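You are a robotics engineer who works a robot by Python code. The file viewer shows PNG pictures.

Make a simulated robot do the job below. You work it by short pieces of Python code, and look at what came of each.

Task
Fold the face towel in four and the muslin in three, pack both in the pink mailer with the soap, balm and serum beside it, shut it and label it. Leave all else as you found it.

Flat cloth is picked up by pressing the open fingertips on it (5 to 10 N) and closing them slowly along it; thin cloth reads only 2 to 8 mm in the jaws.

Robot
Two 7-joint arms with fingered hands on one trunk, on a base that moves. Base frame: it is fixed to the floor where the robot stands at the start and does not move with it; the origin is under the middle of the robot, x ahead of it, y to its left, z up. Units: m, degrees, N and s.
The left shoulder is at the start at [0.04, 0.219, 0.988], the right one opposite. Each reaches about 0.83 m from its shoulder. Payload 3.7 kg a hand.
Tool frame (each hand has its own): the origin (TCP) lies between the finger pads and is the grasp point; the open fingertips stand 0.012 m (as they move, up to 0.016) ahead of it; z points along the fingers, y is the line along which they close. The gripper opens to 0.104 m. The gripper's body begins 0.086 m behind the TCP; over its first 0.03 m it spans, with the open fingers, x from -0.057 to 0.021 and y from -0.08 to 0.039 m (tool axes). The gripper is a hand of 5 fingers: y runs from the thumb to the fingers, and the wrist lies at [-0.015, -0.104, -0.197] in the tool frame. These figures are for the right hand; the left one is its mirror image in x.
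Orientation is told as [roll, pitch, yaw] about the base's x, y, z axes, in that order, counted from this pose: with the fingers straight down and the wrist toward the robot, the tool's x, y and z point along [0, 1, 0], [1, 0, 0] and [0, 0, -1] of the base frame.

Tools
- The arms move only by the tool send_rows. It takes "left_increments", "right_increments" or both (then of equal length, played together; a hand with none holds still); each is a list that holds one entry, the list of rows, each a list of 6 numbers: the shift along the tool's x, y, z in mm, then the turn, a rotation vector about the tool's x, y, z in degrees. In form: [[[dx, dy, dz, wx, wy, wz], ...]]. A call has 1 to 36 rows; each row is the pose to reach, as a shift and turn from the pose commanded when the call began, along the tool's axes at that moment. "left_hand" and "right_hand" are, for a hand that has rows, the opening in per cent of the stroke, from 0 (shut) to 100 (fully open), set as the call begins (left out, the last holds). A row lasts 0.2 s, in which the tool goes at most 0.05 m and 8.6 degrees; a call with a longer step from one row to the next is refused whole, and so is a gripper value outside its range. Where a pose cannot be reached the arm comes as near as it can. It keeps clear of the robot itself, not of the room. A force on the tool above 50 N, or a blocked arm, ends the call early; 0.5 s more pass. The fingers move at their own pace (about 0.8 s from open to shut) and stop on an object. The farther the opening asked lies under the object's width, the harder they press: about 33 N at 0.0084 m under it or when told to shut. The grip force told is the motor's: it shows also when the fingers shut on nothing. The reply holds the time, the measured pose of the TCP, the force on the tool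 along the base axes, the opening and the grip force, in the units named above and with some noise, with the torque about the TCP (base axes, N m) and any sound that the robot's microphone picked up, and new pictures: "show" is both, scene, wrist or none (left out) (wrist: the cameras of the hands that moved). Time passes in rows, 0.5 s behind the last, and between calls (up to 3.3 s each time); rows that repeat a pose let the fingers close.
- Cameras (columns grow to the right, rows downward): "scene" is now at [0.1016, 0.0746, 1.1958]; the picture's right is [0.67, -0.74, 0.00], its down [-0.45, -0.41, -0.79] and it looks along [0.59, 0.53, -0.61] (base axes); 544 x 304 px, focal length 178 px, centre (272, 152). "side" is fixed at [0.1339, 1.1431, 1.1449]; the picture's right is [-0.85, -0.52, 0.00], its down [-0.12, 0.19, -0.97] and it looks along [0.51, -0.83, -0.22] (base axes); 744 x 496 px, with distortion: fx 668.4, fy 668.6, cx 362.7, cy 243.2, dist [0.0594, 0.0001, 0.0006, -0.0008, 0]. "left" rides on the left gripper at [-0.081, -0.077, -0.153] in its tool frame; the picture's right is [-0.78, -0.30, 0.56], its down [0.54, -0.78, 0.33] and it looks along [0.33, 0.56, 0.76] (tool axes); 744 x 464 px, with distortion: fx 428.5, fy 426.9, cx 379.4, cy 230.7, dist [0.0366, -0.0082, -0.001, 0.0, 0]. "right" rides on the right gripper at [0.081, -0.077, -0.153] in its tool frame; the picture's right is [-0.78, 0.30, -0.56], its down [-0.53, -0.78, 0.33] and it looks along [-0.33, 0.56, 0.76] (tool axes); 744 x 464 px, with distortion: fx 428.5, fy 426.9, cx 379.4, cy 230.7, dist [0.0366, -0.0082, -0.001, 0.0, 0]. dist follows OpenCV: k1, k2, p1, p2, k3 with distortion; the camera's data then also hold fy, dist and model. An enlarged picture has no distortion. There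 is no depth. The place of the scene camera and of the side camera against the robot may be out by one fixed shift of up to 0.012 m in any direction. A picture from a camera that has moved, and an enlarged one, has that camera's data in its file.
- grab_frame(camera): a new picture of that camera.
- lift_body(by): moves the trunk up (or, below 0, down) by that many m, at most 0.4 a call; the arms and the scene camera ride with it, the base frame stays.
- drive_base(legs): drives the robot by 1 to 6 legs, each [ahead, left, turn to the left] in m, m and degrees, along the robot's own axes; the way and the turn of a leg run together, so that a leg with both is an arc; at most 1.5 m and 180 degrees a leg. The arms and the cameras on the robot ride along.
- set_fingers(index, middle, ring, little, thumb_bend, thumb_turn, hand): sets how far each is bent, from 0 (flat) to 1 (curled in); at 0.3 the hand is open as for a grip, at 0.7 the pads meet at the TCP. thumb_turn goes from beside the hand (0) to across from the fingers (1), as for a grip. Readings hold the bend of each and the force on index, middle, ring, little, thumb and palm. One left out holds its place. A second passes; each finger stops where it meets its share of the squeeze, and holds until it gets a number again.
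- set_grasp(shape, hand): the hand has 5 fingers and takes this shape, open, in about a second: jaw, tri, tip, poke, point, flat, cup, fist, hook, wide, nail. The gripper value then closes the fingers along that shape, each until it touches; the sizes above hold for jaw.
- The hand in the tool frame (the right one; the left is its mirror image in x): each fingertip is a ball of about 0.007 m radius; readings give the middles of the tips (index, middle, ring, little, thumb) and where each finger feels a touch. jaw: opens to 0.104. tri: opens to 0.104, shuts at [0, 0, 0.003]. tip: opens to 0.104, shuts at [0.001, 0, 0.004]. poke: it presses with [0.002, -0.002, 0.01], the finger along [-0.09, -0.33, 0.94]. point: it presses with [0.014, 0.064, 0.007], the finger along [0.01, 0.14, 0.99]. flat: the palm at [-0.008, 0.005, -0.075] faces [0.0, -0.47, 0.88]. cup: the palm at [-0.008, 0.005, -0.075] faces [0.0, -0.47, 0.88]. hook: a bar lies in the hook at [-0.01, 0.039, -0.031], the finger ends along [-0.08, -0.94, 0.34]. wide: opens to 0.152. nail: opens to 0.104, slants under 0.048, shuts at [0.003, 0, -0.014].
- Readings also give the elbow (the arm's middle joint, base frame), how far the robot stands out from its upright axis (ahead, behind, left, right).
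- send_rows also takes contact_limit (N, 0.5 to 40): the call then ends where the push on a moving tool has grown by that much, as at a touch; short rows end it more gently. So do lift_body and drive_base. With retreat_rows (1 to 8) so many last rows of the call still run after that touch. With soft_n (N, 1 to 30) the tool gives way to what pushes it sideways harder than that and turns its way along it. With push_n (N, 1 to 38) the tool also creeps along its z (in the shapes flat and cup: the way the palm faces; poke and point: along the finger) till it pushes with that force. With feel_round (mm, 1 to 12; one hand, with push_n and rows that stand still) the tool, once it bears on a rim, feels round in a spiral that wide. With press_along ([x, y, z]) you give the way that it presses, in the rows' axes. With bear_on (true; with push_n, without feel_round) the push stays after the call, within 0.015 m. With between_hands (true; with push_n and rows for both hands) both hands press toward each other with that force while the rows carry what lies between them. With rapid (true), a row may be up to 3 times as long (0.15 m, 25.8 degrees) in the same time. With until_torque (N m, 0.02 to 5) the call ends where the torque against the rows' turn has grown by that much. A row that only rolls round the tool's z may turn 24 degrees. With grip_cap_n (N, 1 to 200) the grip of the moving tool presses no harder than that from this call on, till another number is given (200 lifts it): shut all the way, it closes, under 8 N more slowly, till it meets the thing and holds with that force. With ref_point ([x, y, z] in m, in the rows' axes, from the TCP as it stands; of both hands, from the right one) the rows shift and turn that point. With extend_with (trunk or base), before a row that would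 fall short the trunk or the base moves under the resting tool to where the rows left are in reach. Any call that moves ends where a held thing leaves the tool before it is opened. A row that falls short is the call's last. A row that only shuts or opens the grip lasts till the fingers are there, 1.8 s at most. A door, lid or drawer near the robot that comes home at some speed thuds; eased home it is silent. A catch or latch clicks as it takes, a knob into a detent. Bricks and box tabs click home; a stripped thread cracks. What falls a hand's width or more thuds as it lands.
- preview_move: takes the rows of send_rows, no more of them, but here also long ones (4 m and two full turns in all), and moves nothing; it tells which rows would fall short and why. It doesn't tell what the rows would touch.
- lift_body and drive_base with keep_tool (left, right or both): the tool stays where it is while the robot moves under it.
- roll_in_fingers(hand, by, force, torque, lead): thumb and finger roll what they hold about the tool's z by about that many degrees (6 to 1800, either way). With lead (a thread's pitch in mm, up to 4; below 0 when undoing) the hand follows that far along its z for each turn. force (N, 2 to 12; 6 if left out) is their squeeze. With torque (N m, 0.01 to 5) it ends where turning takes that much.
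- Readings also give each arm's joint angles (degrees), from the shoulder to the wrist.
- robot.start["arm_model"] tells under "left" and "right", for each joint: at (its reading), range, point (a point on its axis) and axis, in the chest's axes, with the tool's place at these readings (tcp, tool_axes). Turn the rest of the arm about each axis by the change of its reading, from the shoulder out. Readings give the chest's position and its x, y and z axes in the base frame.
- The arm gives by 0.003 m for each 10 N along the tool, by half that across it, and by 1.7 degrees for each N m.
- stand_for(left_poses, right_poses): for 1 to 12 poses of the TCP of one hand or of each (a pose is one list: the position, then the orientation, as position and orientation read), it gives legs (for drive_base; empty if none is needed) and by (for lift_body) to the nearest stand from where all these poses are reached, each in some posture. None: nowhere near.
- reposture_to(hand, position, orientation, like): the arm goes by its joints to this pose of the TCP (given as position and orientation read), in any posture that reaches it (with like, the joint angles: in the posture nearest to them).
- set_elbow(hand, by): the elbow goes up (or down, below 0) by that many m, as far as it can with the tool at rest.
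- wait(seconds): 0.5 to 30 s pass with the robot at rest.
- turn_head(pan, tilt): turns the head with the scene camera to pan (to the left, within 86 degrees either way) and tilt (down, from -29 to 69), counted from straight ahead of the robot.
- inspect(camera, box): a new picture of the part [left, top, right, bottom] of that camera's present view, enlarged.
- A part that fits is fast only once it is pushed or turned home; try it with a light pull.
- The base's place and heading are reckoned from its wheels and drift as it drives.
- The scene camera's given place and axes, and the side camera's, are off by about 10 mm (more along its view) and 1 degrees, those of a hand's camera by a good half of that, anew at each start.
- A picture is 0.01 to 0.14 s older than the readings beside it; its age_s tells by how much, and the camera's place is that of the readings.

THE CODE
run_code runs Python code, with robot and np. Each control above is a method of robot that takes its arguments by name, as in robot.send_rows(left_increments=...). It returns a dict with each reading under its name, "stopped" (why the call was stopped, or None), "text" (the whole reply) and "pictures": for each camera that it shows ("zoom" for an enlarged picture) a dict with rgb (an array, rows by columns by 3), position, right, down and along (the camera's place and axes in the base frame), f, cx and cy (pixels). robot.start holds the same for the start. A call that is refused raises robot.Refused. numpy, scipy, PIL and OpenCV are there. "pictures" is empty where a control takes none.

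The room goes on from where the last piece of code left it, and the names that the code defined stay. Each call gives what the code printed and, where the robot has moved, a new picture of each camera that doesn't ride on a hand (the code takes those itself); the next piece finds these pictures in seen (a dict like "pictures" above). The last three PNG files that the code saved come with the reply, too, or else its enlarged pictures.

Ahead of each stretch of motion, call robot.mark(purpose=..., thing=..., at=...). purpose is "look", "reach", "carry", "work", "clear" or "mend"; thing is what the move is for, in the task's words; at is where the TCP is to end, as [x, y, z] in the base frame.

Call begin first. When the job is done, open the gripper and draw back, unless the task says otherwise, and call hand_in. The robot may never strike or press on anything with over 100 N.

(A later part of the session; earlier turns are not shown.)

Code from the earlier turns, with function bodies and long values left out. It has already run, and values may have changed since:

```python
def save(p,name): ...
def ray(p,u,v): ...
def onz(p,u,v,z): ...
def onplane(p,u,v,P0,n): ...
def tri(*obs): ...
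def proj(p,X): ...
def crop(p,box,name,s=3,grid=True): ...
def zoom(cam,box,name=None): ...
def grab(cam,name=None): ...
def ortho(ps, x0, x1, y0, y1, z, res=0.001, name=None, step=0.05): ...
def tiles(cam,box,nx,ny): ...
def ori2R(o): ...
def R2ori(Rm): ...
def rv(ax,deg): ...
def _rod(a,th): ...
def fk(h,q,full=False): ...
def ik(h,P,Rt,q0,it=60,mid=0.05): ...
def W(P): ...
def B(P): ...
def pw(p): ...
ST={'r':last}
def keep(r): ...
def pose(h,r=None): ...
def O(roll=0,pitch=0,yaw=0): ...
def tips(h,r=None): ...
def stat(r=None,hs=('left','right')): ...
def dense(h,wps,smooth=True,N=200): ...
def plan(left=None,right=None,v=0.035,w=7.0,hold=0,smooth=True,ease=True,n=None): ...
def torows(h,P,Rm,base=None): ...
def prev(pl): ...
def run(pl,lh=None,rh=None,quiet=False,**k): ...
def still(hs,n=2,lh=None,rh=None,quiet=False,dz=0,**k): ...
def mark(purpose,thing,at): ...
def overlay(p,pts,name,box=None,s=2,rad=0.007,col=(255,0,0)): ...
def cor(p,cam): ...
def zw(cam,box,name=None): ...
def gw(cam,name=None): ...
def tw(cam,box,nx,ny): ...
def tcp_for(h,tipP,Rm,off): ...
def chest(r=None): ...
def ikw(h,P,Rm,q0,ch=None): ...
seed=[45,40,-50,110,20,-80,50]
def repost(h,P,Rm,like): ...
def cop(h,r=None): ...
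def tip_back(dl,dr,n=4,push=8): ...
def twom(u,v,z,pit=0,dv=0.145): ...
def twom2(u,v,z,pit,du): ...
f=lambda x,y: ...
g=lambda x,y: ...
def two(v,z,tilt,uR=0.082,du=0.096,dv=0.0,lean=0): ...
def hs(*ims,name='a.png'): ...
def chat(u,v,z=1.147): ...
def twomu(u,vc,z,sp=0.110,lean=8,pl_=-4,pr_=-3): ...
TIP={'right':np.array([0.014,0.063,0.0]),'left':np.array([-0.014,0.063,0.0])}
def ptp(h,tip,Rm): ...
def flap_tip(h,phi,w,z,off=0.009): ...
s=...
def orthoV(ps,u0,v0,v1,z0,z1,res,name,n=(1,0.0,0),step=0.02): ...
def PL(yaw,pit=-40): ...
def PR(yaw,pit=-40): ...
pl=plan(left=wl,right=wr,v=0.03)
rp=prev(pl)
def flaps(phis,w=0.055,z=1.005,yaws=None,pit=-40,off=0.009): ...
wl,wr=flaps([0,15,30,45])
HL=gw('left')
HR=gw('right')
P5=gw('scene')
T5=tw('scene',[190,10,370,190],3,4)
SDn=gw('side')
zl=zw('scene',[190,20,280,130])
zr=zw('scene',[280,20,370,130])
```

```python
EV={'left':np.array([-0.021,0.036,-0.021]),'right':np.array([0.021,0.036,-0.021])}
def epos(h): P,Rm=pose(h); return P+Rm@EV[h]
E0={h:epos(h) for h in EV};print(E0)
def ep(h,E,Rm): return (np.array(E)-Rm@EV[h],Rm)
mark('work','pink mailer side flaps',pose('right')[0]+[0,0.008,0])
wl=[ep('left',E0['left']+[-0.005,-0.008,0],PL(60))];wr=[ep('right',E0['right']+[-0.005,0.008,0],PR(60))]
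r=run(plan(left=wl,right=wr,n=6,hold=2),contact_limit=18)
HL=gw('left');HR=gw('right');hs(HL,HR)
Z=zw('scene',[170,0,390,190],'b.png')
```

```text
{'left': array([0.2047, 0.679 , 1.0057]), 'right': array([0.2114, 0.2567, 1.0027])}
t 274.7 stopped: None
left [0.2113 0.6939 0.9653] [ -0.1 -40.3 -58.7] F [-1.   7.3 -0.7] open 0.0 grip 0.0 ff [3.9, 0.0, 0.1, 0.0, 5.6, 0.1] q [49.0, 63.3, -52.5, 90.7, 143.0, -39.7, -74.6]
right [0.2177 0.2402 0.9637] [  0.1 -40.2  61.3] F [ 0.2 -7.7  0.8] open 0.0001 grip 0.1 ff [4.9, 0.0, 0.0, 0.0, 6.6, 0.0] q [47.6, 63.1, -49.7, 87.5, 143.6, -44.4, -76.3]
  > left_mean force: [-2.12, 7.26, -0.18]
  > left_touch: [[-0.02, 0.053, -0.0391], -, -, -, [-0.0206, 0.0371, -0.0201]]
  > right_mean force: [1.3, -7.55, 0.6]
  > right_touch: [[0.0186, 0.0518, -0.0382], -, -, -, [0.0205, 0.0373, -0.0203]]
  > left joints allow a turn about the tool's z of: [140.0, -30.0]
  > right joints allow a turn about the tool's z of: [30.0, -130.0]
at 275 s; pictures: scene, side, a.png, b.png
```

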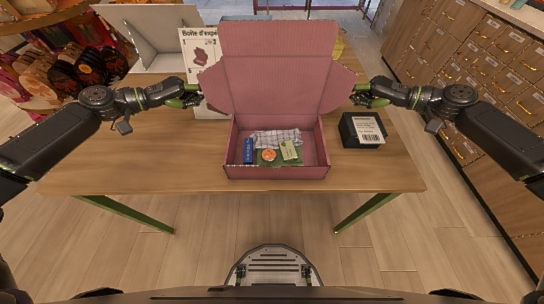

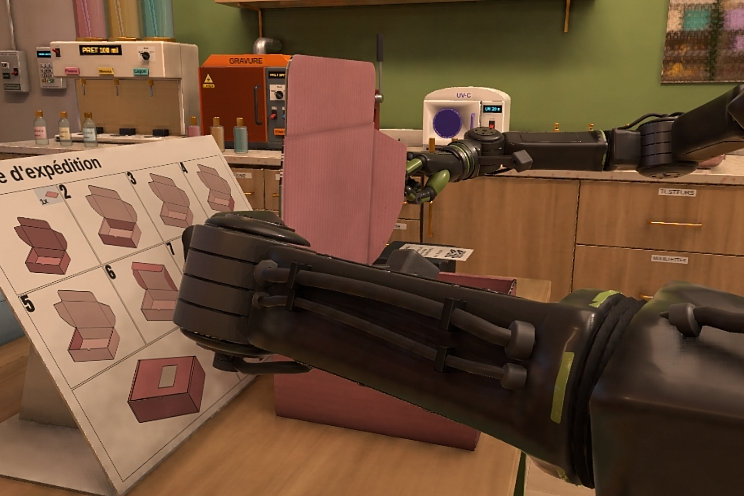

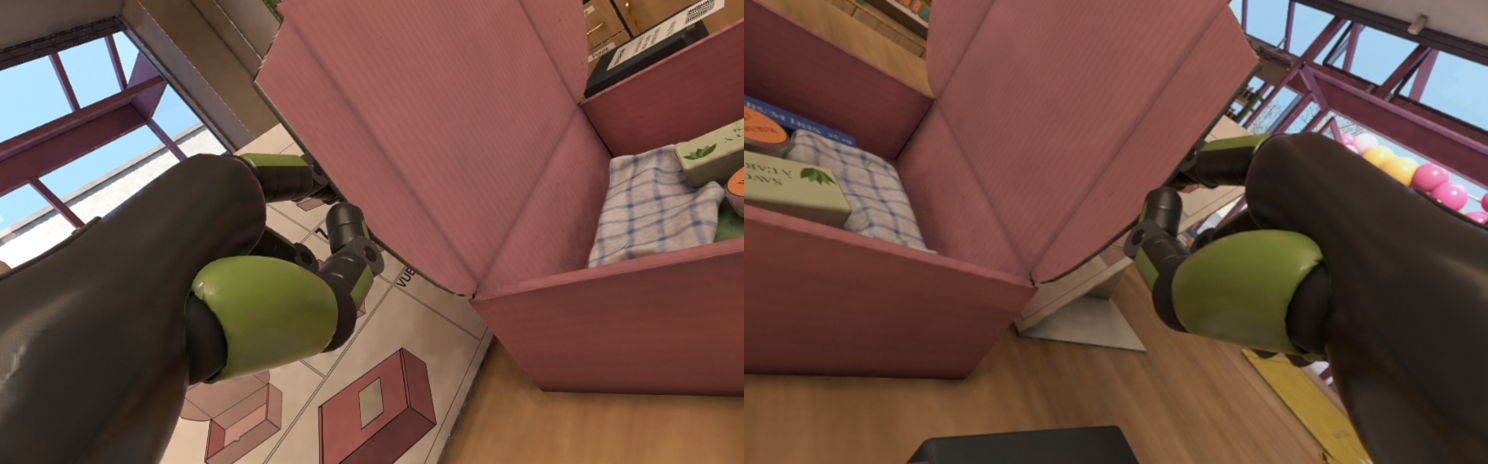

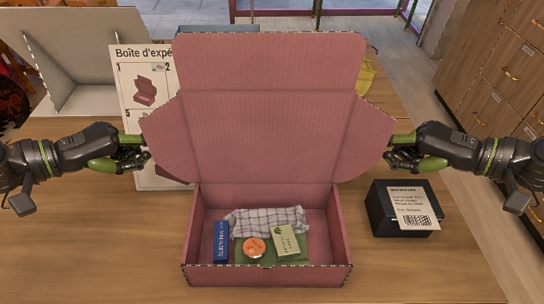

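```python
def edge(h,phi,cu,z=1.004,Rr=0.0755):
    s=1 if h=='left' else -1; a=np.radians(phi)
    cv=0.603 if h=='left' else 0.332
    return [cu+(0 if h=='left' else 0.0055)-Rr*np.sin(a),cv+s*Rr*np.cos(a),z]
path=[(40,0.239,50),(55,0.243,36),(70,0.246,23),(85,0.248,14)]
wl=[ep('left',edge('left',p_,c),PL(y)) for p_,c,y in path];wr=[ep('right',edge('right',p_,c),PR(y)) for p_,c,y in path]
mark('work','pink mailer side flaps',wr[-1][0])
pl=plan(left=wl,right=wr,v=0.008,w=4,hold=2)
rp=prev(pl)
if 'every row is in reach' in rp['text']:
    r=run(pl)
    HL=gw('left');HR=gw('right');hs(HL,HR)
    Z=zw('scene',[170,0,390,190],'b.png')
```

```text
17 rows: every row is in reach
left fingertips at the last pose, as now bent (base frame): [[0.517, 0.632, 1.004], [0.427, 0.658, 1.003], [0.422, 0.673, 1.005], [0.419, 0.685, 1.009], [0.474, 0.629, 1.003]]
right fingertips at the last pose, as now bent (base frame): [[0.583, 0.362, 1.007], [0.511, 0.298, 1.004], [0.513, 0.282, 1.006], [0.516, 0.27, 1.009], [0.542, 0.345, 1.003]]
t 279.8 stopped: None
left [0.1639 0.6336 0.964 ] [  0.5 -39.9 -12.9] F [-0.1  3.3 -0.7] open 0.0961 grip 0.0 ff [4.0, 0.0, 0.0, 0.0, 0.1, 0.0] q [13.4, 37.8, -23.1, 135.0, 4.8, -57.4, 36.9]
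right [0.1716 0.302  0.9647] [ -0.1 -39.9  14.8] F [-1.1 -3.8 -0.8] open 0.0959 grip 0.2 ff [3.5, 0.1, 0.0, 0.0, 0.1, 0.0] q [11.6, 39.0, -18.9, 134.0, 9.3, -54.2, 34.3]
  > left_mean force: [-0.74, 4.38, -0.64]
  > left_touch: [[-0.0195, 0.0668, 0.0054], -, -, -, -]
  > right_mean force: [0.54, -4.1, -0.12]
  > right_touch: [[0.0176, 0.0682, 0.005], -, -, -, -]
  > left joints allow a turn about the tool's z of: [300.0, -70.0]
  > right joints allow a turn about the tool's z of: [70.0, -290.0]
at 280 s; pictures: scene, side, a.png, b.png
```

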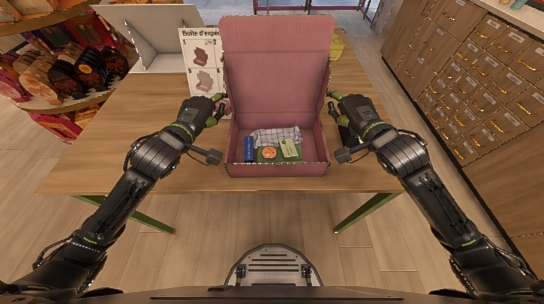

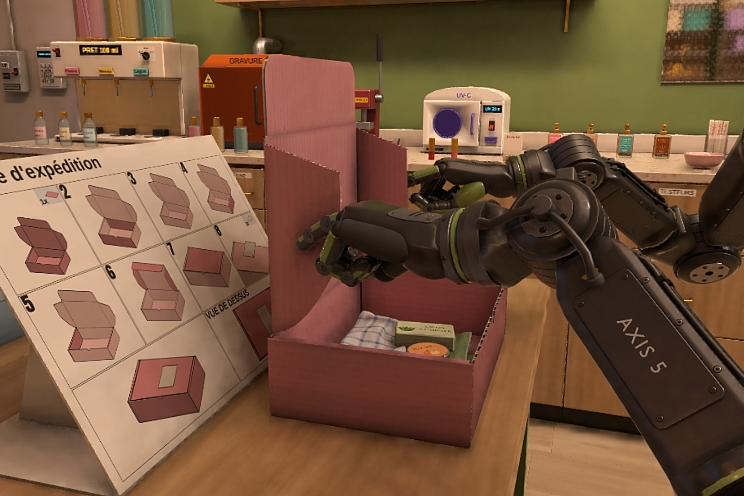

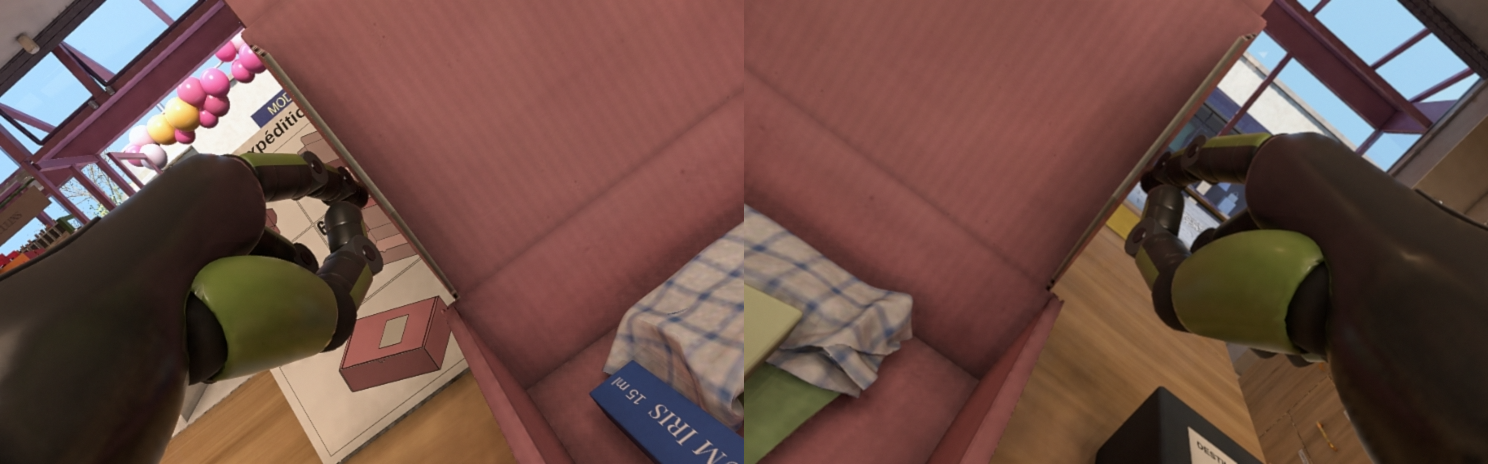

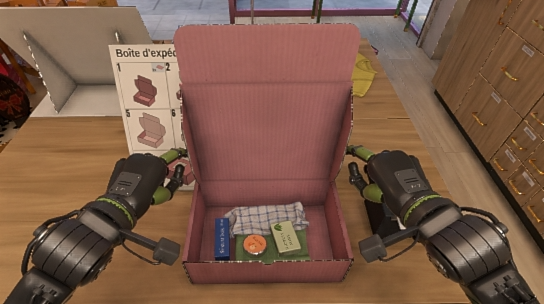

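```python
print(TIP, EV)
ps=zw('scene',[170,0,390,190],'a.png')
pd=gw('side','b.png')
print(pose('left')[0],pose('right')[0])
```

```text
{'right': array([0.014, 0.063, 0.   ]), 'left': array([-0.014,  0.063,  0.   ])} {'left': array([-0.021,  0.036, -0.021]), 'right': array([ 0.021,  0.036, -0.021])}
[0.1639 0.6336 0.964 ] [0.1716 0.302  0.9647]
at 280 s; pictures: a.png, b.png
```

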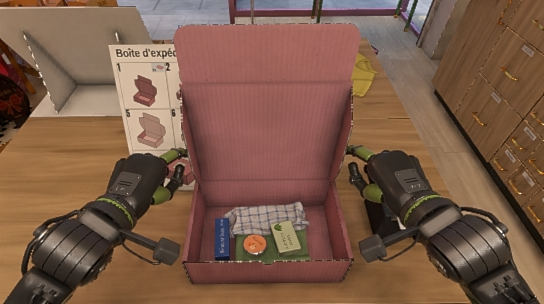

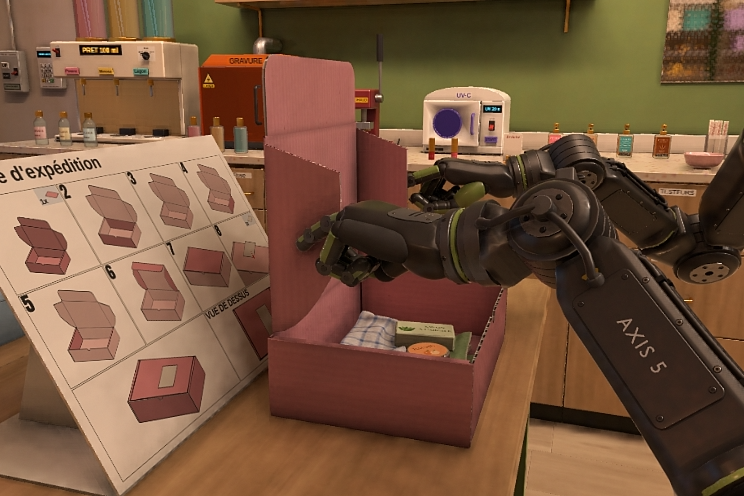

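```python
print(tips('left'));print(tips('right'))
a=zw('side',[0,170,300,440])
b=zw('side',[230,40,530,360])
hs(a,name='a.png');hs(b,name='b.png')
l=gw('left');r_=gw('right');hs(l,r_,name='c.png')
stat()
```

```text
[[0.2073 0.6093 1.0042]
 [0.1254 0.6514 1.0042]
 [0.1234 0.6685 1.0059]
 [0.1226 0.6807 1.0094]
 [0.1666 0.6143 1.004 ]]
[[0.2139 0.3277 1.0038]
 [0.1324 0.2815 1.005 ]
 [0.1314 0.2658 1.0064]
 [0.1323 0.2537 1.0096]
 [0.1729 0.3211 1.0048]]
t 279.8 stopped: None
left [0.1639 0.6336 0.964 ] [  0.5 -39.9 -12.9] F [-0.1  3.3 -0.7] open 0.0961 grip 0.0 ff [4.0, 0.0, 0.0, 0.0, 0.1, 0.0] q [13.4, 37.8, -23.1, 135.0, 4.8, -57.4, 36.9]
right [0.1716 0.302  0.9647] [ -0.1 -39.9  14.8] F [-1.1 -3.8 -0.8] open 0.0959 grip 0.2 ff [3.5, 0.1, 0.0, 0.0, 0.1, 0.0] q [11.6, 39.0, -18.9, 134.0, 9.3, -54.2, 34.3]
  > left_mean force: [-0.74, 4.38, -0.64]
  > left_touch: [[-0.0195, 0.0668, 0.0054], -, -, -, -]
  > right_mean force: [0.54, -4.1, -0.12]
  > right_touch: [[0.0176, 0.0682, 0.005], -, -, -, -]
  > left joints allow a turn about the tool's z of: [300.0, -70.0]
  > right joints allow a turn about the tool's z of: [70.0, -290.0]
at 280 s; pictures: a.png, b.png, c.png
```

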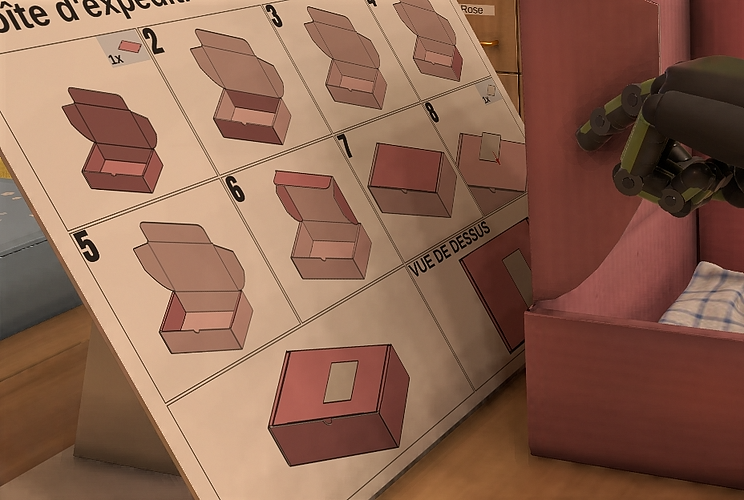

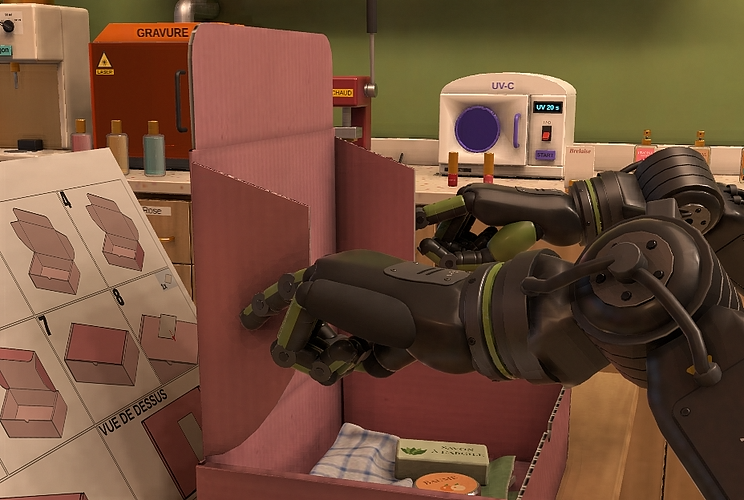

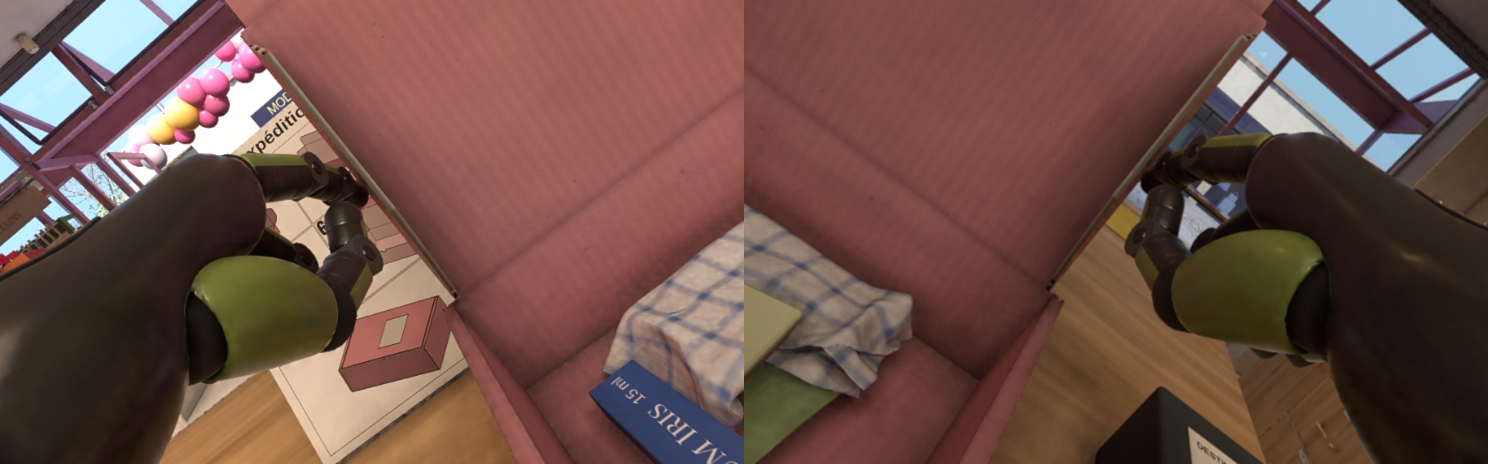

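```python
Pl,Rl=cop('left');Pr,Rr_=cop('right')
print(Pl,Pr)
pl=plan(left=[(Pl+np.array([-0.003,-0.022,0]),Rl)],right=[(Pr+np.array([-0.002,0.022,0]),Rr_)],v=0.005,hold=2)
mark('work','side flaps of the pink mailer',Pl+np.array([-0.003,-0.022,0]))
r=run(pl,contact_limit=8)
print(tips('left')[0],tips('right')[0])
l=gw('left');r_=gw('right');hs(l,r_,name='c.png')
b=zw('side',[230,40,530,460]);s=zw('scene',[170,0,390,190]);hs(b,s,name='b.png')
```

```text
Traceback (most recent call last):
  File "code95", line 1, in <module>
    Pl,Rl=cop('left');Pr,Rr_=cop('right')
    ^^^^^
ValueError: too many values to unpack (expected 2)
at 280 s; pictures: none, as the robot has not moved
```

```python
Pl,Rl=pose('left');Pr,Rr_=pose('right')
pl=plan(left=[(Pl+np.array([-0.003,-0.022,0]),Rl)],right=[(Pr+np.array([-0.002,0.022,0]),Rr_)],v=0.005,hold=3)
mark('work','side flaps of the pink mailer',Pl+np.array([-0.003,-0.022,0]))
r=run(pl,contact_limit=8)
print(tips('left')[0],tips('right')[0])
l=gw('left');r_=gw('right');hs(l,r_,name='c.png')
b=zw('side',[230,40,530,460]);s=zw('scene',[170,0,390,190]);hs(b,s,name='b.png')
```

```text
t 282.4 stopped: None
left [0.1588 0.6095 0.9641] [  0.3 -40.1 -13.1] F [-0.8  1.7  0.5] open 0.0961 grip 0.0 ff [1.4, 0.0, 0.1, 0.0, 0.0, 0.0] q [14.6, 33.3, -26.4, 135.6, 0.7, -60.4, 36.3]
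right [0.1675 0.3245 0.9645] [ -0.7 -40.3  15.5] F [-0.5 -1.6  0.8] open 0.0002 grip 0.1 ff [1.6, 0.0, 0.0, 0.1, 0.1, 0.0] q [12.8, 35.0, -22.2, 134.7, 5.1, -56.9, 33.6]
  > left_mean force: [-0.69, 1.18, 0.68]
  > left_touch: [[-0.019, 0.0684, 0.0052], -, -, -, -]
  > right_mean force: [-0.05, -1.83, 0.54]
  > right_touch: [[0.0189, 0.0688, 0.0045], -, -, -, -]
  > left joints allow a turn about the tool's z of: [300.0, -60.0]
  > right joints allow a turn about the tool's z of: [60.0, -300.0]
[0.2019 0.5851 1.0045] [0.2099 0.3511 1.0046]
at 282 s; pictures: scene, side, c.png, b.png
```

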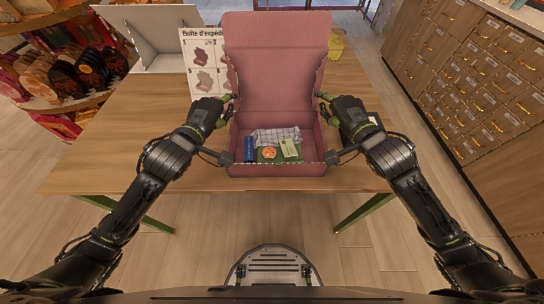

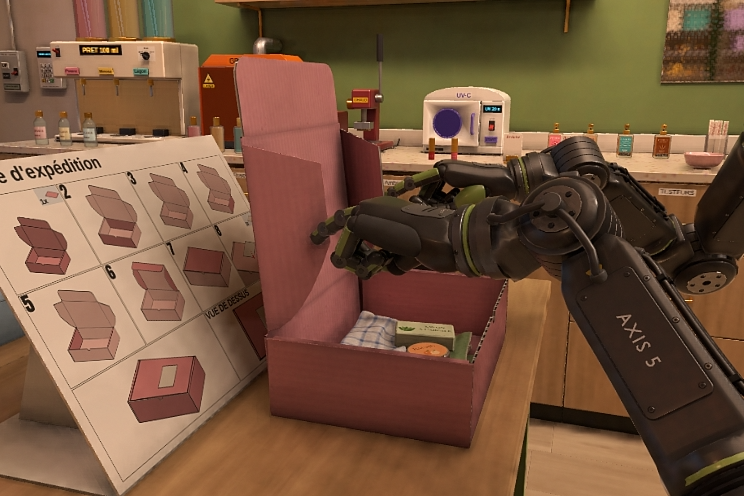

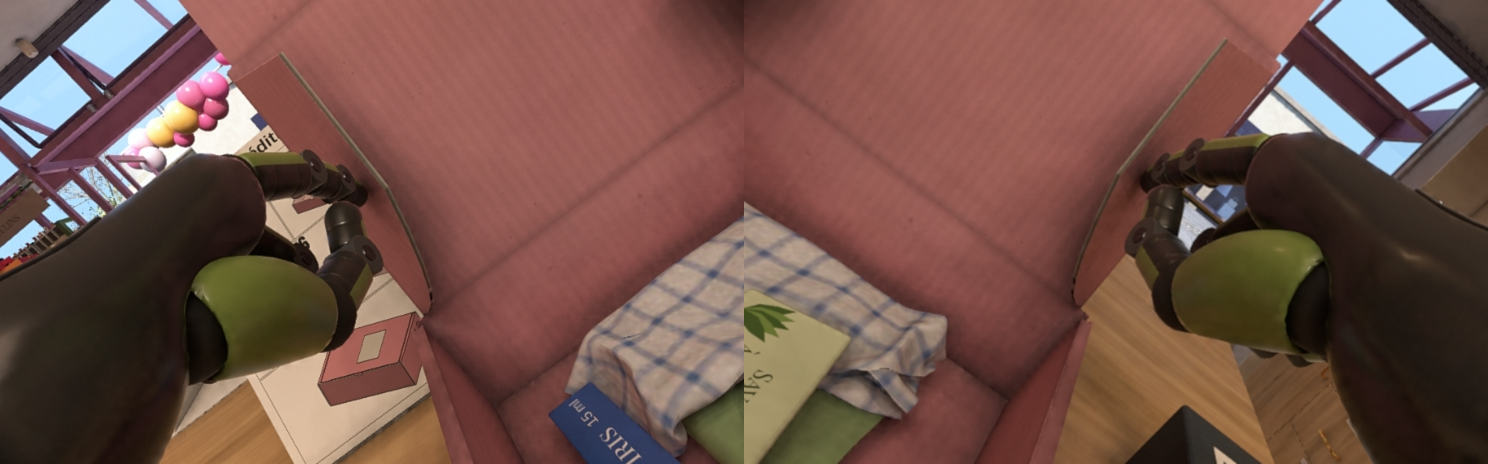

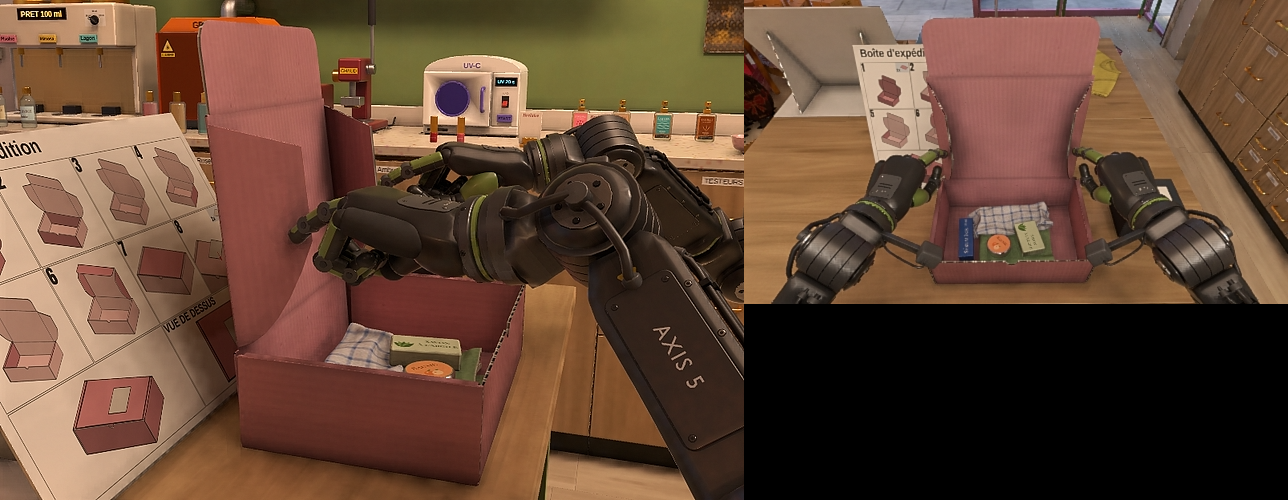

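```python
sd=gw('side')
# left flap
A=tri((l,283,55),(b,305,143));print('L flap top outer',A)
Bc=tri((l,232,78),(b,210,127));print('L crease top',Bc)
H=tri((l,424,315),(b,238,350));print('L hinge',H)
A2=tri((r_,483,42),(b,372,123));print('R flap top outer',A2)
B2=tri((r_,535,63),(b,325,100));print('R crease top',B2)
H2=tri((r_,341,316),(b,350,283));print('R hinge',H2)
crop(b,[180,0,400,200],'a.png',s=4)
crop(l,[180,0,480,350],'b.png',s=2);crop(r_,[300,0,600,350],'c.png',s=2)
```

```text
L flap top outer (array([0.1977, 0.5714, 1.076 ]), array([0.001, 0.001]))
L crease top (array([0.2652, 0.6065, 1.0941]), array([0.0032, 0.0032]))
L hinge (array([0.2483, 0.607 , 0.9045]), array([0.003, 0.003]))
R flap top outer (array([0.2068, 0.3635, 1.0775]), array([0.0006, 0.0006]))
R crease top (array([0.2724, 0.3324, 1.1004]), array([0.0005, 0.0005]))
R hinge (array([0.2487, 0.3264, 0.8963]), array([0.0103, 0.0103]))
at 282 s; pictures: a.png, b.png, c.png
```

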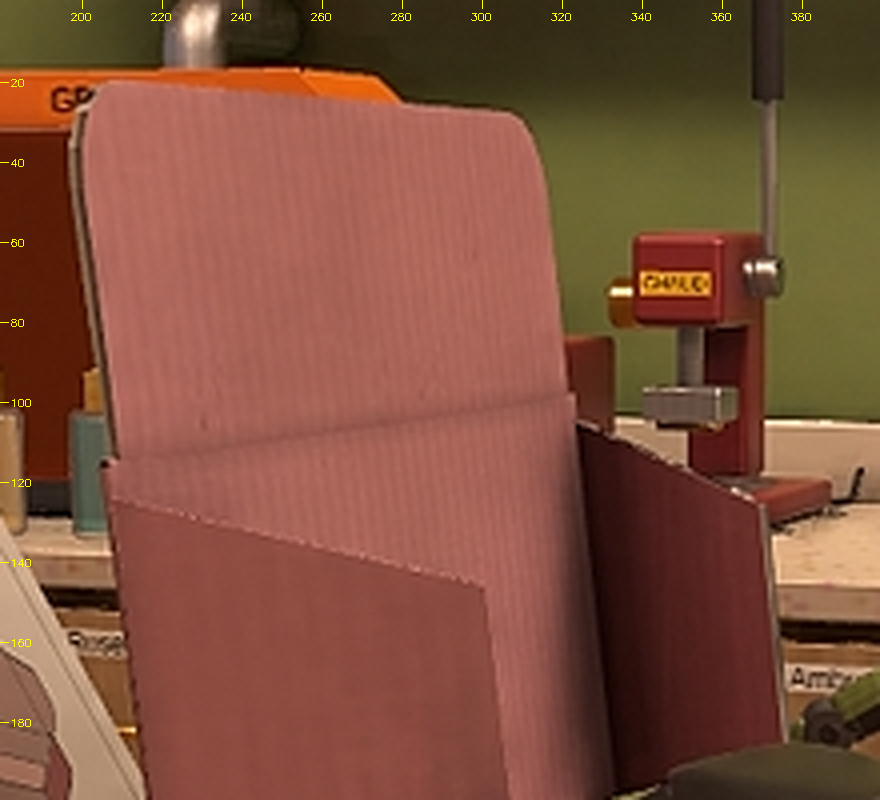

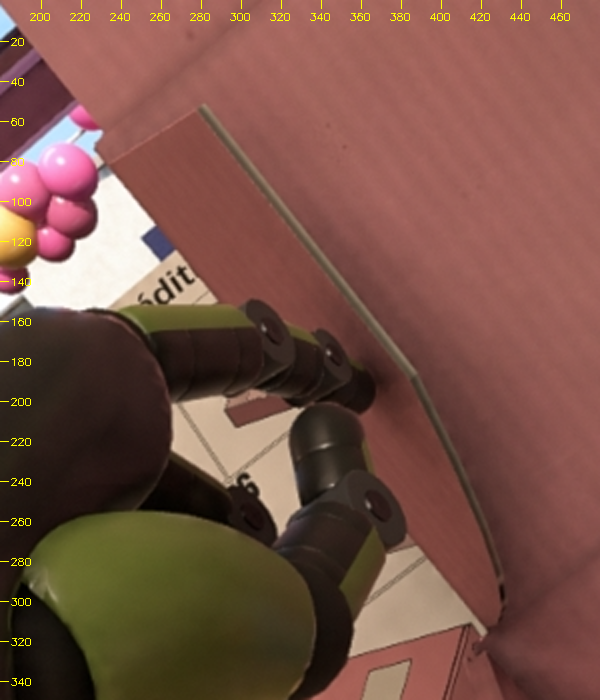

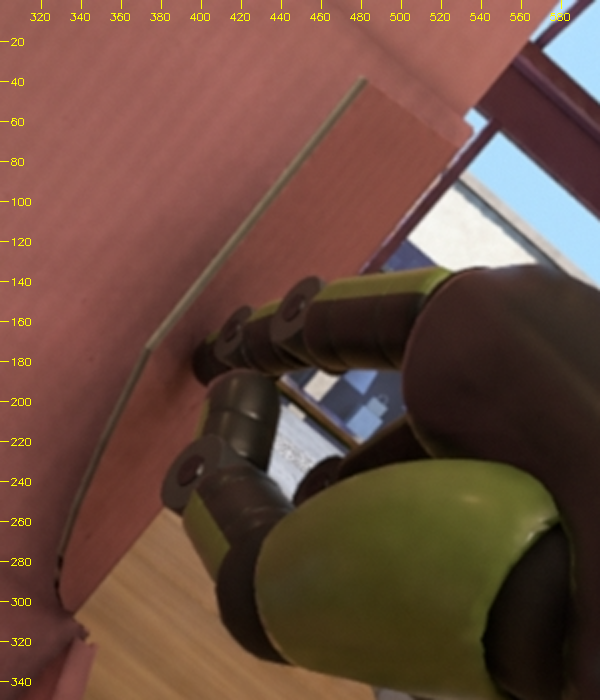

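```python
Pl,Rl=pose('left');Pr,Rr_=pose('right')
pl=plan(left=[(Pl+np.array([-0.006,0.024,0.002]),Rl),(Pl+np.array([-0.075,0.032,0.045]),PL(14,-48))],
        right=[(Pr+np.array([-0.006,-0.024,0.002]),Rr_),(Pr+np.array([-0.075,-0.030,0.06]),PR(14,-45))],v=0.016)
rp=prev(pl)
if 'every row is in reach' in rp['text']:
    mark('clear','side flaps of the pink mailer',Pl+np.array([-0.075,0.032,0.045]))
    r=run(pl)
    l=gw('left');r_=gw('right');hs(l,r_,name='c.png')
    b=zw('side',[200,40,530,460]);s=zw('scene',[170,0,390,190]);hs(b,name='b.png');hs(s,name='a.png')
```

```text
13 rows: left hand would fall short: row 9, 10, 11, 12, 13 (row 9: joint 4 at its end (1 is at the shoulder); short by 0.009 m and 1.0 degrees; the last pose is in reach with the trunk moved by -0.25 m; with extend_with the robot looks for a place from which the rows are in reach)
right hand would fall short: row 9, 10, 11, 12, 13 (row 9: joint 4 at its end (1 is at the shoulder); short by 0.006 m and 0.0 degrees; the last pose is in reach with the trunk moved by -0.25 m; with extend_with the robot looks for a place from which the rows are in reach)
left fingertips at the last pose, as now bent (base frame): [[0.432, 0.626, 1.055], [0.343, 0.651, 1.042], [0.338, 0.666, 1.043], [0.334, 0.678, 1.046], [0.391, 0.622, 1.05]]
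right fingertips at the last pose, as now bent (base frame): [[0.504, 0.335, 1.069], [0.435, 0.272, 1.06], [0.437, 0.256, 1.062], [0.44, 0.244, 1.065], [0.465, 0.319, 1.065]]
at 282 s; pictures: scene, side
```

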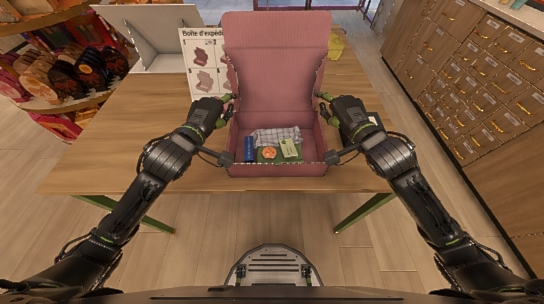

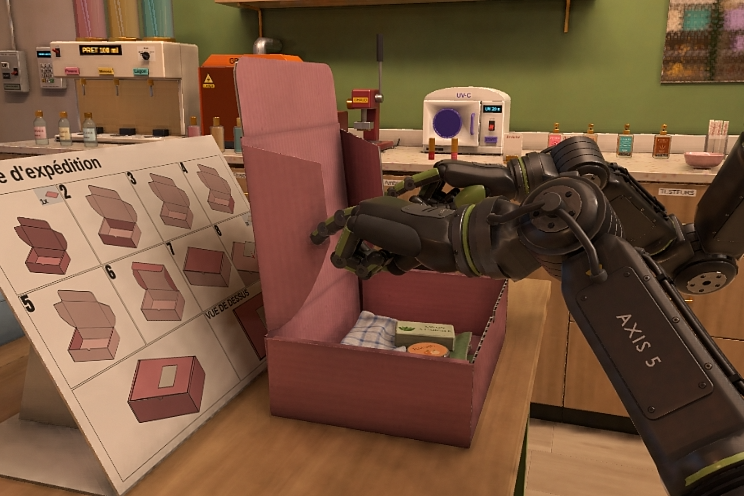

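```python
print(seed); print(chest())
am=robot.start['arm_model']
print({k:(v if k!='joints' else None) for k,v in am['right'].items()} if isinstance(am['right'],dict) else am['right'])
print(am['right'])
```

```text
[45, 40, -50, 110, 20, -80, 50]
(array([-0.3246,  0.4691,  1.1495]), array([[ 0.9999, -0.0127,  0.0004],
       [ 0.0127,  0.9999, -0.0001],
       [-0.0004,  0.0001,  1.    ]]))
{'at': [120.44, 12.81, -78.77, 97.31, -95.18, 100.41, -96.56], 'range': [[-66.0, 170.0], [-23.0, 147.0], [-147.0, 147.0], [2.0, 144.0], [-164.0, 164.0], [-115.0, 115.0], [-172.0, 172.0]], 'point': [[0.0391, -0.1526, 0.0003], [0.0391, -0.2211, 0.0002], [0.119, -0.2423, 0.0472], [0.3074, -0.2726, 0.1626], [0.3225, -0.1831, 0.1933], [0.3187, 0.0113, 0.236], [0.3518, 0.0114, 0.1921]], 'axis': [[0.0, -1.0, -0.002], [0.5075, 0.0017, -0.8617], [0.8402, -0.2226, 0.4944], [-0.5349, -0.1915, 0.8229], [-0.0191, 0.9765, 0.2149], [-0.7929, 0.1161, -0.5982], [0.6025, 0.0024, -0.7981]], 'slides': [False, False, False, False, False, False, False], 'tcp': [0.4233, 0.0269, 0.0389], 'tool_axes': [[0.0001, 1.0, 0.0031], [1.0, -0.0001, 0.0009], [0.0009, 0.0031, -1.0]], '_ax': [array([ 0.   , -1.   , -0.002]), array([ 0.5075,  0.0017, -0.8617]), array([ 0.8402, -0.2226,  0.4944]), array([-0.5349, -0.1915,  0.8229]), array([-0.0191,  0.9765,  0.2149]), array([-0.7929,  0.1161, -0.5982]), array([ 0.6025,  0.0024, -0.7981])], '_pt': [array([ 0.0391, -0.1526,  0.0003]), array([ 0.0391, -0.2211,  0.0002]), array([ 0.119 , -0.2423,  0.0472]), array([ 0.3074, -0.2726,  0.1626]), array([ 0.3225, -0.1831,  0.1933]), array([0.3187, 0.0113, 0.236 ]), array([0.3518, 0.0114, 0.1921])]}
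{'at': [120.44, 12.81, -78.77, 97.31, -95.18, 100.41, -96.56], 'range': [[-66.0, 170.0], [-23.0, 147.0], [-147.0, 147.0], [2.0, 144.0], [-164.0, 164.0], [-115.0, 115.0], [-172.0, 172.0]], 'point': [[0.0391, -0.1526, 0.0003], [0.0391, -0.2211, 0.0002], [0.119, -0.2423, 0.0472], [0.3074, -0.2726, 0.1626], [0.3225, -0.1831, 0.1933], [0.3187, 0.0113, 0.236], [0.3518, 0.0114, 0.1921]], 'axis': [[0.0, -1.0, -0.002], [0.5075, 0.0017, -0.8617], [0.8402, -0.2226, 0.4944], [-0.5349, -0.1915, 0.8229], [-0.0191, 0.9765, 0.2149], [-0.7929, 0.1161, -0.5982], [0.6025, 0.0024, -0.7981]], 'slides': [False, False, False, False, False, False, False], 'tcp': [0.4233, 0.0269, 0.0389], 'tool_axes': [[0.0001, 1.0, 0.0031], [1.0, -0.0001, 0.0009], [0.0009, 0.0031, -1.0]], '_ax': [array([ 0.   , -1.   , -0.002]), array([ 0.5075,  0.0017, -0.8617]), array([ 0.8402, -0.2226,  0.4944]), array([-0.5349, -0.1915,  0.8229]), array([-0.0191,  0.9765,  0.2149]), array([-0.7929,  0.1161, -0.5982]), array([ 0.6025,  0.0024, -0.7981])], '_pt': [array([ 0.0391, -0.1526,  0.0003]), array([ 0.0391, -0.2211,  0.0002]), array([ 0.119 , -0.2423,  0.0472]), array([ 0.3074, -0.2726,  0.1626]), array([ 0.3225, -0.1831,  0.1933]), array([0.3187, 0.0113, 0.236 ]), array([0.3518, 0.0114, 0.1921])]}
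at 282 s; pictures: none, as the robot has not moved
```

```python
FT={'right':np.array([-0.003,0.059,0.004]),'left':np.array([0.003,0.059,0.004])}  # between index and middle tips, jaw open
def fp(h,tip,Rm): return (np.array(tip,float)-Rm@FT[h],Rm)
ql=ST['r']['left_joint angles'];qr=ST['r']['right_joint angles']
cands={'Lbrace':('left',ptp('left',[0.255,0.49,1.09],PL(15,-60))),
 'Lback':('left',ptp('left',[0.10,0.58,1.03],PL(15,-55))),
 'Rhook':('right',fp('right',[0.30,0.40,1.175],PR(12,-45))),
 'Rhook2':('right',fp('right',[0.30,0.40,1.175],PR(12,-60))),
 'Rend':('right',fp('right',[0.19,0.40,1.07],PR(12,-40))),
 'Rlid':('right',fp('right',[0.08,0.40,0.93],PR(12,-25))),
 'Llid':('left',ptp('left',[0.08,0.54,0.93],PL(12,-25))),
 'Ltuck':('left',ptp('left',[0.04,0.50,0.94],PL(12,-55))),
 'Rlabel':('right',([0.14,0.165,0.905],O(0,-80,0))),
 'Rlabel2':('right',([0.10,0.465,0.93],O(0,-80,0)))}
for ub in (-0.42,-0.47,-0.52,-0.57):
    print('base',ub)
    for k,(h,(P,Rm)) in cands.items():
        q,e,a,pts=ikw(h,P,Rm,ql if h=='left' else qr,chat(ub,0.47))
        print('  ',k,np.round(q),round(e,4),round(a,1),'elbow',np.round(pts[3],2),'wrist',np.round(pts[5],2))
```

```text
base -0.42
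   Lbrace [ 35.  11. -32. 100. -19. -36.  41.] 0.0 0.0 elbow [-0.19  0.74  0.9 ] wrist [0.01 0.58 1.04]
   Lback [  4.  30. -23. 134. -15. -40.  41.] 0.0 0.0 elbow [-0.34  0.84  0.87] wrist [-0.14  0.67  1.01]
   Rhook [ 60.  15. -33.  95.  12. -61.  28.] 0.0 0.0 elbow [-0.11  0.18  1.01] wrist [0.05 0.33 1.2 ]
   Rhook2 [ 50.  13. -30.  95.  -3. -41.  33.] 0.0 0.0 elbow [-0.13  0.19  0.96] wrist [0.05 0.33 1.13]
   Rend [ 39.  20. -33. 121.   4. -71.  33.] 0.0 0.0 elbow [-0.18  0.15  0.92] wrist [-0.06  0.33  1.12]
   Rlid [ 17.  22. -37. 135.  -2. -80.  34.] 0.0 0.0 elbow [-0.28  0.14  0.87] wrist [-0.14  0.34  1.04]
   Llid [ 16.  25. -36. 135.  -3. -79.  36.] 0.0 0.0 elbow [-0.28  0.81  0.87] wrist [-0.15  0.61  1.04]
   Ltuck [-13.  13. -34. 127. -57. -31.  55.] 0.0 0.0 elbow [-0.44  0.75  0.84] wrist [-0.21  0.58  0.92]
   Rlabel [  1.   5.  14.  93. -24.  26.  32.] 0.0 0.0 elbow [-0.36  0.22  0.83] wrist [-0.07  0.15  0.84]
   Rlabel2 [ -6. -21. -18.  95.   8.  26. -34.] 0.0 0.0 elbow [-0.39  0.37  0.85] wrist [-0.11  0.45  0.86]
base -0.47
   Lbrace [ 41.   8. -31.  87. -18. -29.  41.] 0.0 0.0 elbow [-0.21  0.72  0.92] wrist [0.01 0.58 1.04]
   Lback [ 13.  28. -24. 124. -11. -37.  40.] 0.0 0.0 elbow [-0.35  0.83  0.88] wrist [-0.14  0.67  1.01]
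   Rhook [ 65.  13. -34.  80.  14. -52.  26.] 0.0 0.0 elbow [-0.14  0.19  1.03] wrist [0.05 0.33 1.2 ]
   Rhook2 [ 55.  11. -30.  81.  -2. -33.  32.] 0.0 0.0 elbow [-0.16  0.2   0.98] wrist [0.05 0.33 1.13]
   Rend [ 43.  19. -33. 109.   6. -65.  32.] 0.0 0.0 elbow [-0.21  0.16  0.94] wrist [-0.06  0.33  1.12]
   Rlid [ 24.  22. -36. 125.   2. -76.  34.] 0.0 0.0 elbow [-0.29  0.14  0.88] wrist [-0.14  0.34  1.04]
   Llid [ 23.  24. -35. 126.   2. -75.  36.] 0.0 0.0 elbow [-0.3   0.81  0.88] wrist [-0.15  0.61  1.04]
   Ltuck [ -4.  11. -32. 120. -49. -30.  52.] 0.0 0.0 elbow [-0.44  0.74  0.83] wrist [-0.21  0.58  0.92]
   Rlabel [ 10.   5.  12.  83. -23.  27.  29.] 0.0 0.0 elbow [-0.36  0.22  0.84] wrist [-0.07  0.15  0.84]
   Rlabel2 [  3. -21. -14.  86.  10.  26. -34.] 0.0 0.0 elbow [-0.39  0.37  0.86] wrist [-0.11  0.45  0.86]
base -0.52
   Lbrace [ 48.   5. -29.  72. -18. -21.  41.] 0.0 0.0 elbow [-0.23  0.7   0.95] wrist [0.01 0.58 1.04]
   Lback [ 20.  26. -25. 114.  -8. -34.  38.] 0.0 0.0 elbow [-0.36  0.82  0.88] wrist [-0.14  0.67  1.01]
   Rhook [ 71.   9. -35.  63.  18. -43.  22.] 0.0 0.0 elbow [-0.18  0.21  1.06] wrist [0.05 0.33 1.2 ]
   Rhook2 [ 63.   7. -31.  63.  -1. -23.  31.] 0.0 0.0 elbow [-0.19  0.22  1.02] wrist [0.05 0.33 1.13]
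   Rend [ 49.  17. -34.  97.   9. -58.  30.] 0.0 0.0 elbow [-0.24  0.17  0.96] wrist [-0.06  0.33  1.12]
   Rlid [ 31.  21. -36. 115.   6. -71.  33.] 0.0 0.0 elbow [-0.31  0.15  0.9 ] wrist [-0.14  0.34  1.04]
   Llid [ 29.  23. -36. 115.   5. -70.  35.] 0.0 0.0 elbow [-0.32  0.8   0.9 ] wrist [-0.15  0.61  1.04]
   Ltuck [  4.  10. -31. 112. -44. -29.  51.] 0.0 0.0 elbow [-0.44  0.73  0.84] wrist [-0.21  0.58  0.92]
   Rlabel [ 19.   6.  11.  70. -22.  30.  26.] 0.0 0.0 elbow [-0.36  0.21  0.86] wrist [-0.07  0.15  0.84]
   Rlabel2 [ 13. -21. -10.  75.  11.  28. -33.] 0.0 0.0 elbow [-0.39  0.37  0.87] wrist [-0.11  0.45  0.86]
base -0.57
   Lbrace [ 56.  -1. -24.  52. -20. -10.  39.] 0.0 0.0 elbow [-0.26  0.67  0.99] wrist [0.01 0.58 1.04]
   Lback [ 28.  24. -27. 103.  -5. -29.  36.] 0.0 0.0 elbow [-0.38  0.81  0.9 ] wrist [-0.14  0.67  1.01]
   Rhook [ 81.   3. -37.  37.  26. -29.  14.] 0.0 0.0 elbow [-0.21  0.24  1.11] wrist [0.05 0.33 1.2 ]
   Rhook2 [ 73.   1. -31.  38.   3. -10.  27.] 0.0 0.0 elbow [-0.22  0.25  1.07] wrist [0.05 0.33 1.13]
   Rend [ 54.  14. -35.  83.  11. -50.  27.] 0.0 0.0 elbow [-0.27  0.18  0.98] wrist [-0.06  0.33  1.12]
   Rlid [ 37.  19. -37. 104.   9. -65.  31.] 0.0 0.0 elbow [-0.34  0.16  0.91] wrist [-0.14  0.34  1.04]
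   Llid [ 36.  21. -36. 104.   8. -65.  33.] 0.0 0.0 elbow [-0.34  0.79  0.91] wrist [-0.15  0.61  1.04]
   Ltuck [ 11.   8. -29. 103. -41. -26.  50.] 0.0 0.0 elbow [-0.45  0.72  0.84] wrist [-0.21  0.58  0.92]
   Rlabel [ 30.   6.  11.  54. -20.  35.  22.] 0.0 0.0 elbow [-0.35  0.21  0.89] wrist [-0.07  0.15  0.84]
   Rlabel2 [ 24. -21.  -6.  61.   9.  32. -30.] 0.0 0.0 elbow [-0.39  0.37  0.89] wrist [-0.11  0.45  0.86]
at 282 s; pictures: none, as the robot has not moved
```

```python
Pl,Rl=pose('left');Pr,Rr_=pose('right')
pl=plan(left=[(Pl+np.array([-0.004,0.020,0.001]),Rl),(Pl+np.array([-0.010,0.042,0.015]),Rl)],
        right=[(Pr+np.array([-0.004,-0.020,0.001]),Rr_),(Pr+np.array([-0.010,-0.042,0.015]),Rr_)],v=0.012)
rp=prev(pl)
if 'every row is in reach' in rp['text']:
    mark('clear','side flaps of the pink mailer',Pl+np.array([-0.010,0.042,0.015]))
    r=run(pl)
    l=gw('left');r_=gw('right');hs(l,r_,name='c.png')
    b=zw('side',[200,40,530,460]);s=zw('scene',[170,0,390,190]);hs(b,name='b.png');hs(s,name='a.png')
```

```text
6 rows: every row is in reach
left fingertips at the last pose, as now bent (base frame): [[0.499, 0.649, 1.018], [0.41, 0.674, 1.018], [0.405, 0.69, 1.02], [0.402, 0.702, 1.024], [0.458, 0.646, 1.019]]
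right fingertips at the last pose, as now bent (base frame): [[0.573, 0.339, 1.02], [0.503, 0.276, 1.019], [0.505, 0.26, 1.021], [0.508, 0.248, 1.024], [0.534, 0.323, 1.02]]
t 284.8 stopped: None
left [0.148  0.6518 0.9793] [  0.5 -39.8 -13.1] F [0.5 0.2 0.5] open 0.0 grip 0.1 ff [0.3, 0.0, 0.1, 0.0, 0.0, 0.0] q [11.5, 42.3, -18.7, 138.6, 9.4, -57.8, 37.5]
right [0.1586 0.2802 0.9773] [ -0.9 -40.2  15.5] F [ 0.6  0.3 -0.1] open 0.0961 grip 0.0 ff [0.3, 0.1, 0.1, 0.0, 0.1, 0.0] q [8.6, 44.3, -14.2, 136.9, 13.8, -53.0, 34.9]
  > left_touch: [[-0.0197, 0.0634, -0.0019], -, -, -, -]
  > right_touch: [[0.0198, 0.0633, -0.004], -, -, -, -]
  > left joints allow a turn about the tool's z of: [290.0, -80.0]
  > right joints allow a turn about the tool's z of: [80.0, -290.0]
at 285 s; pictures: scene, side, c.png, b.png, a.png
```

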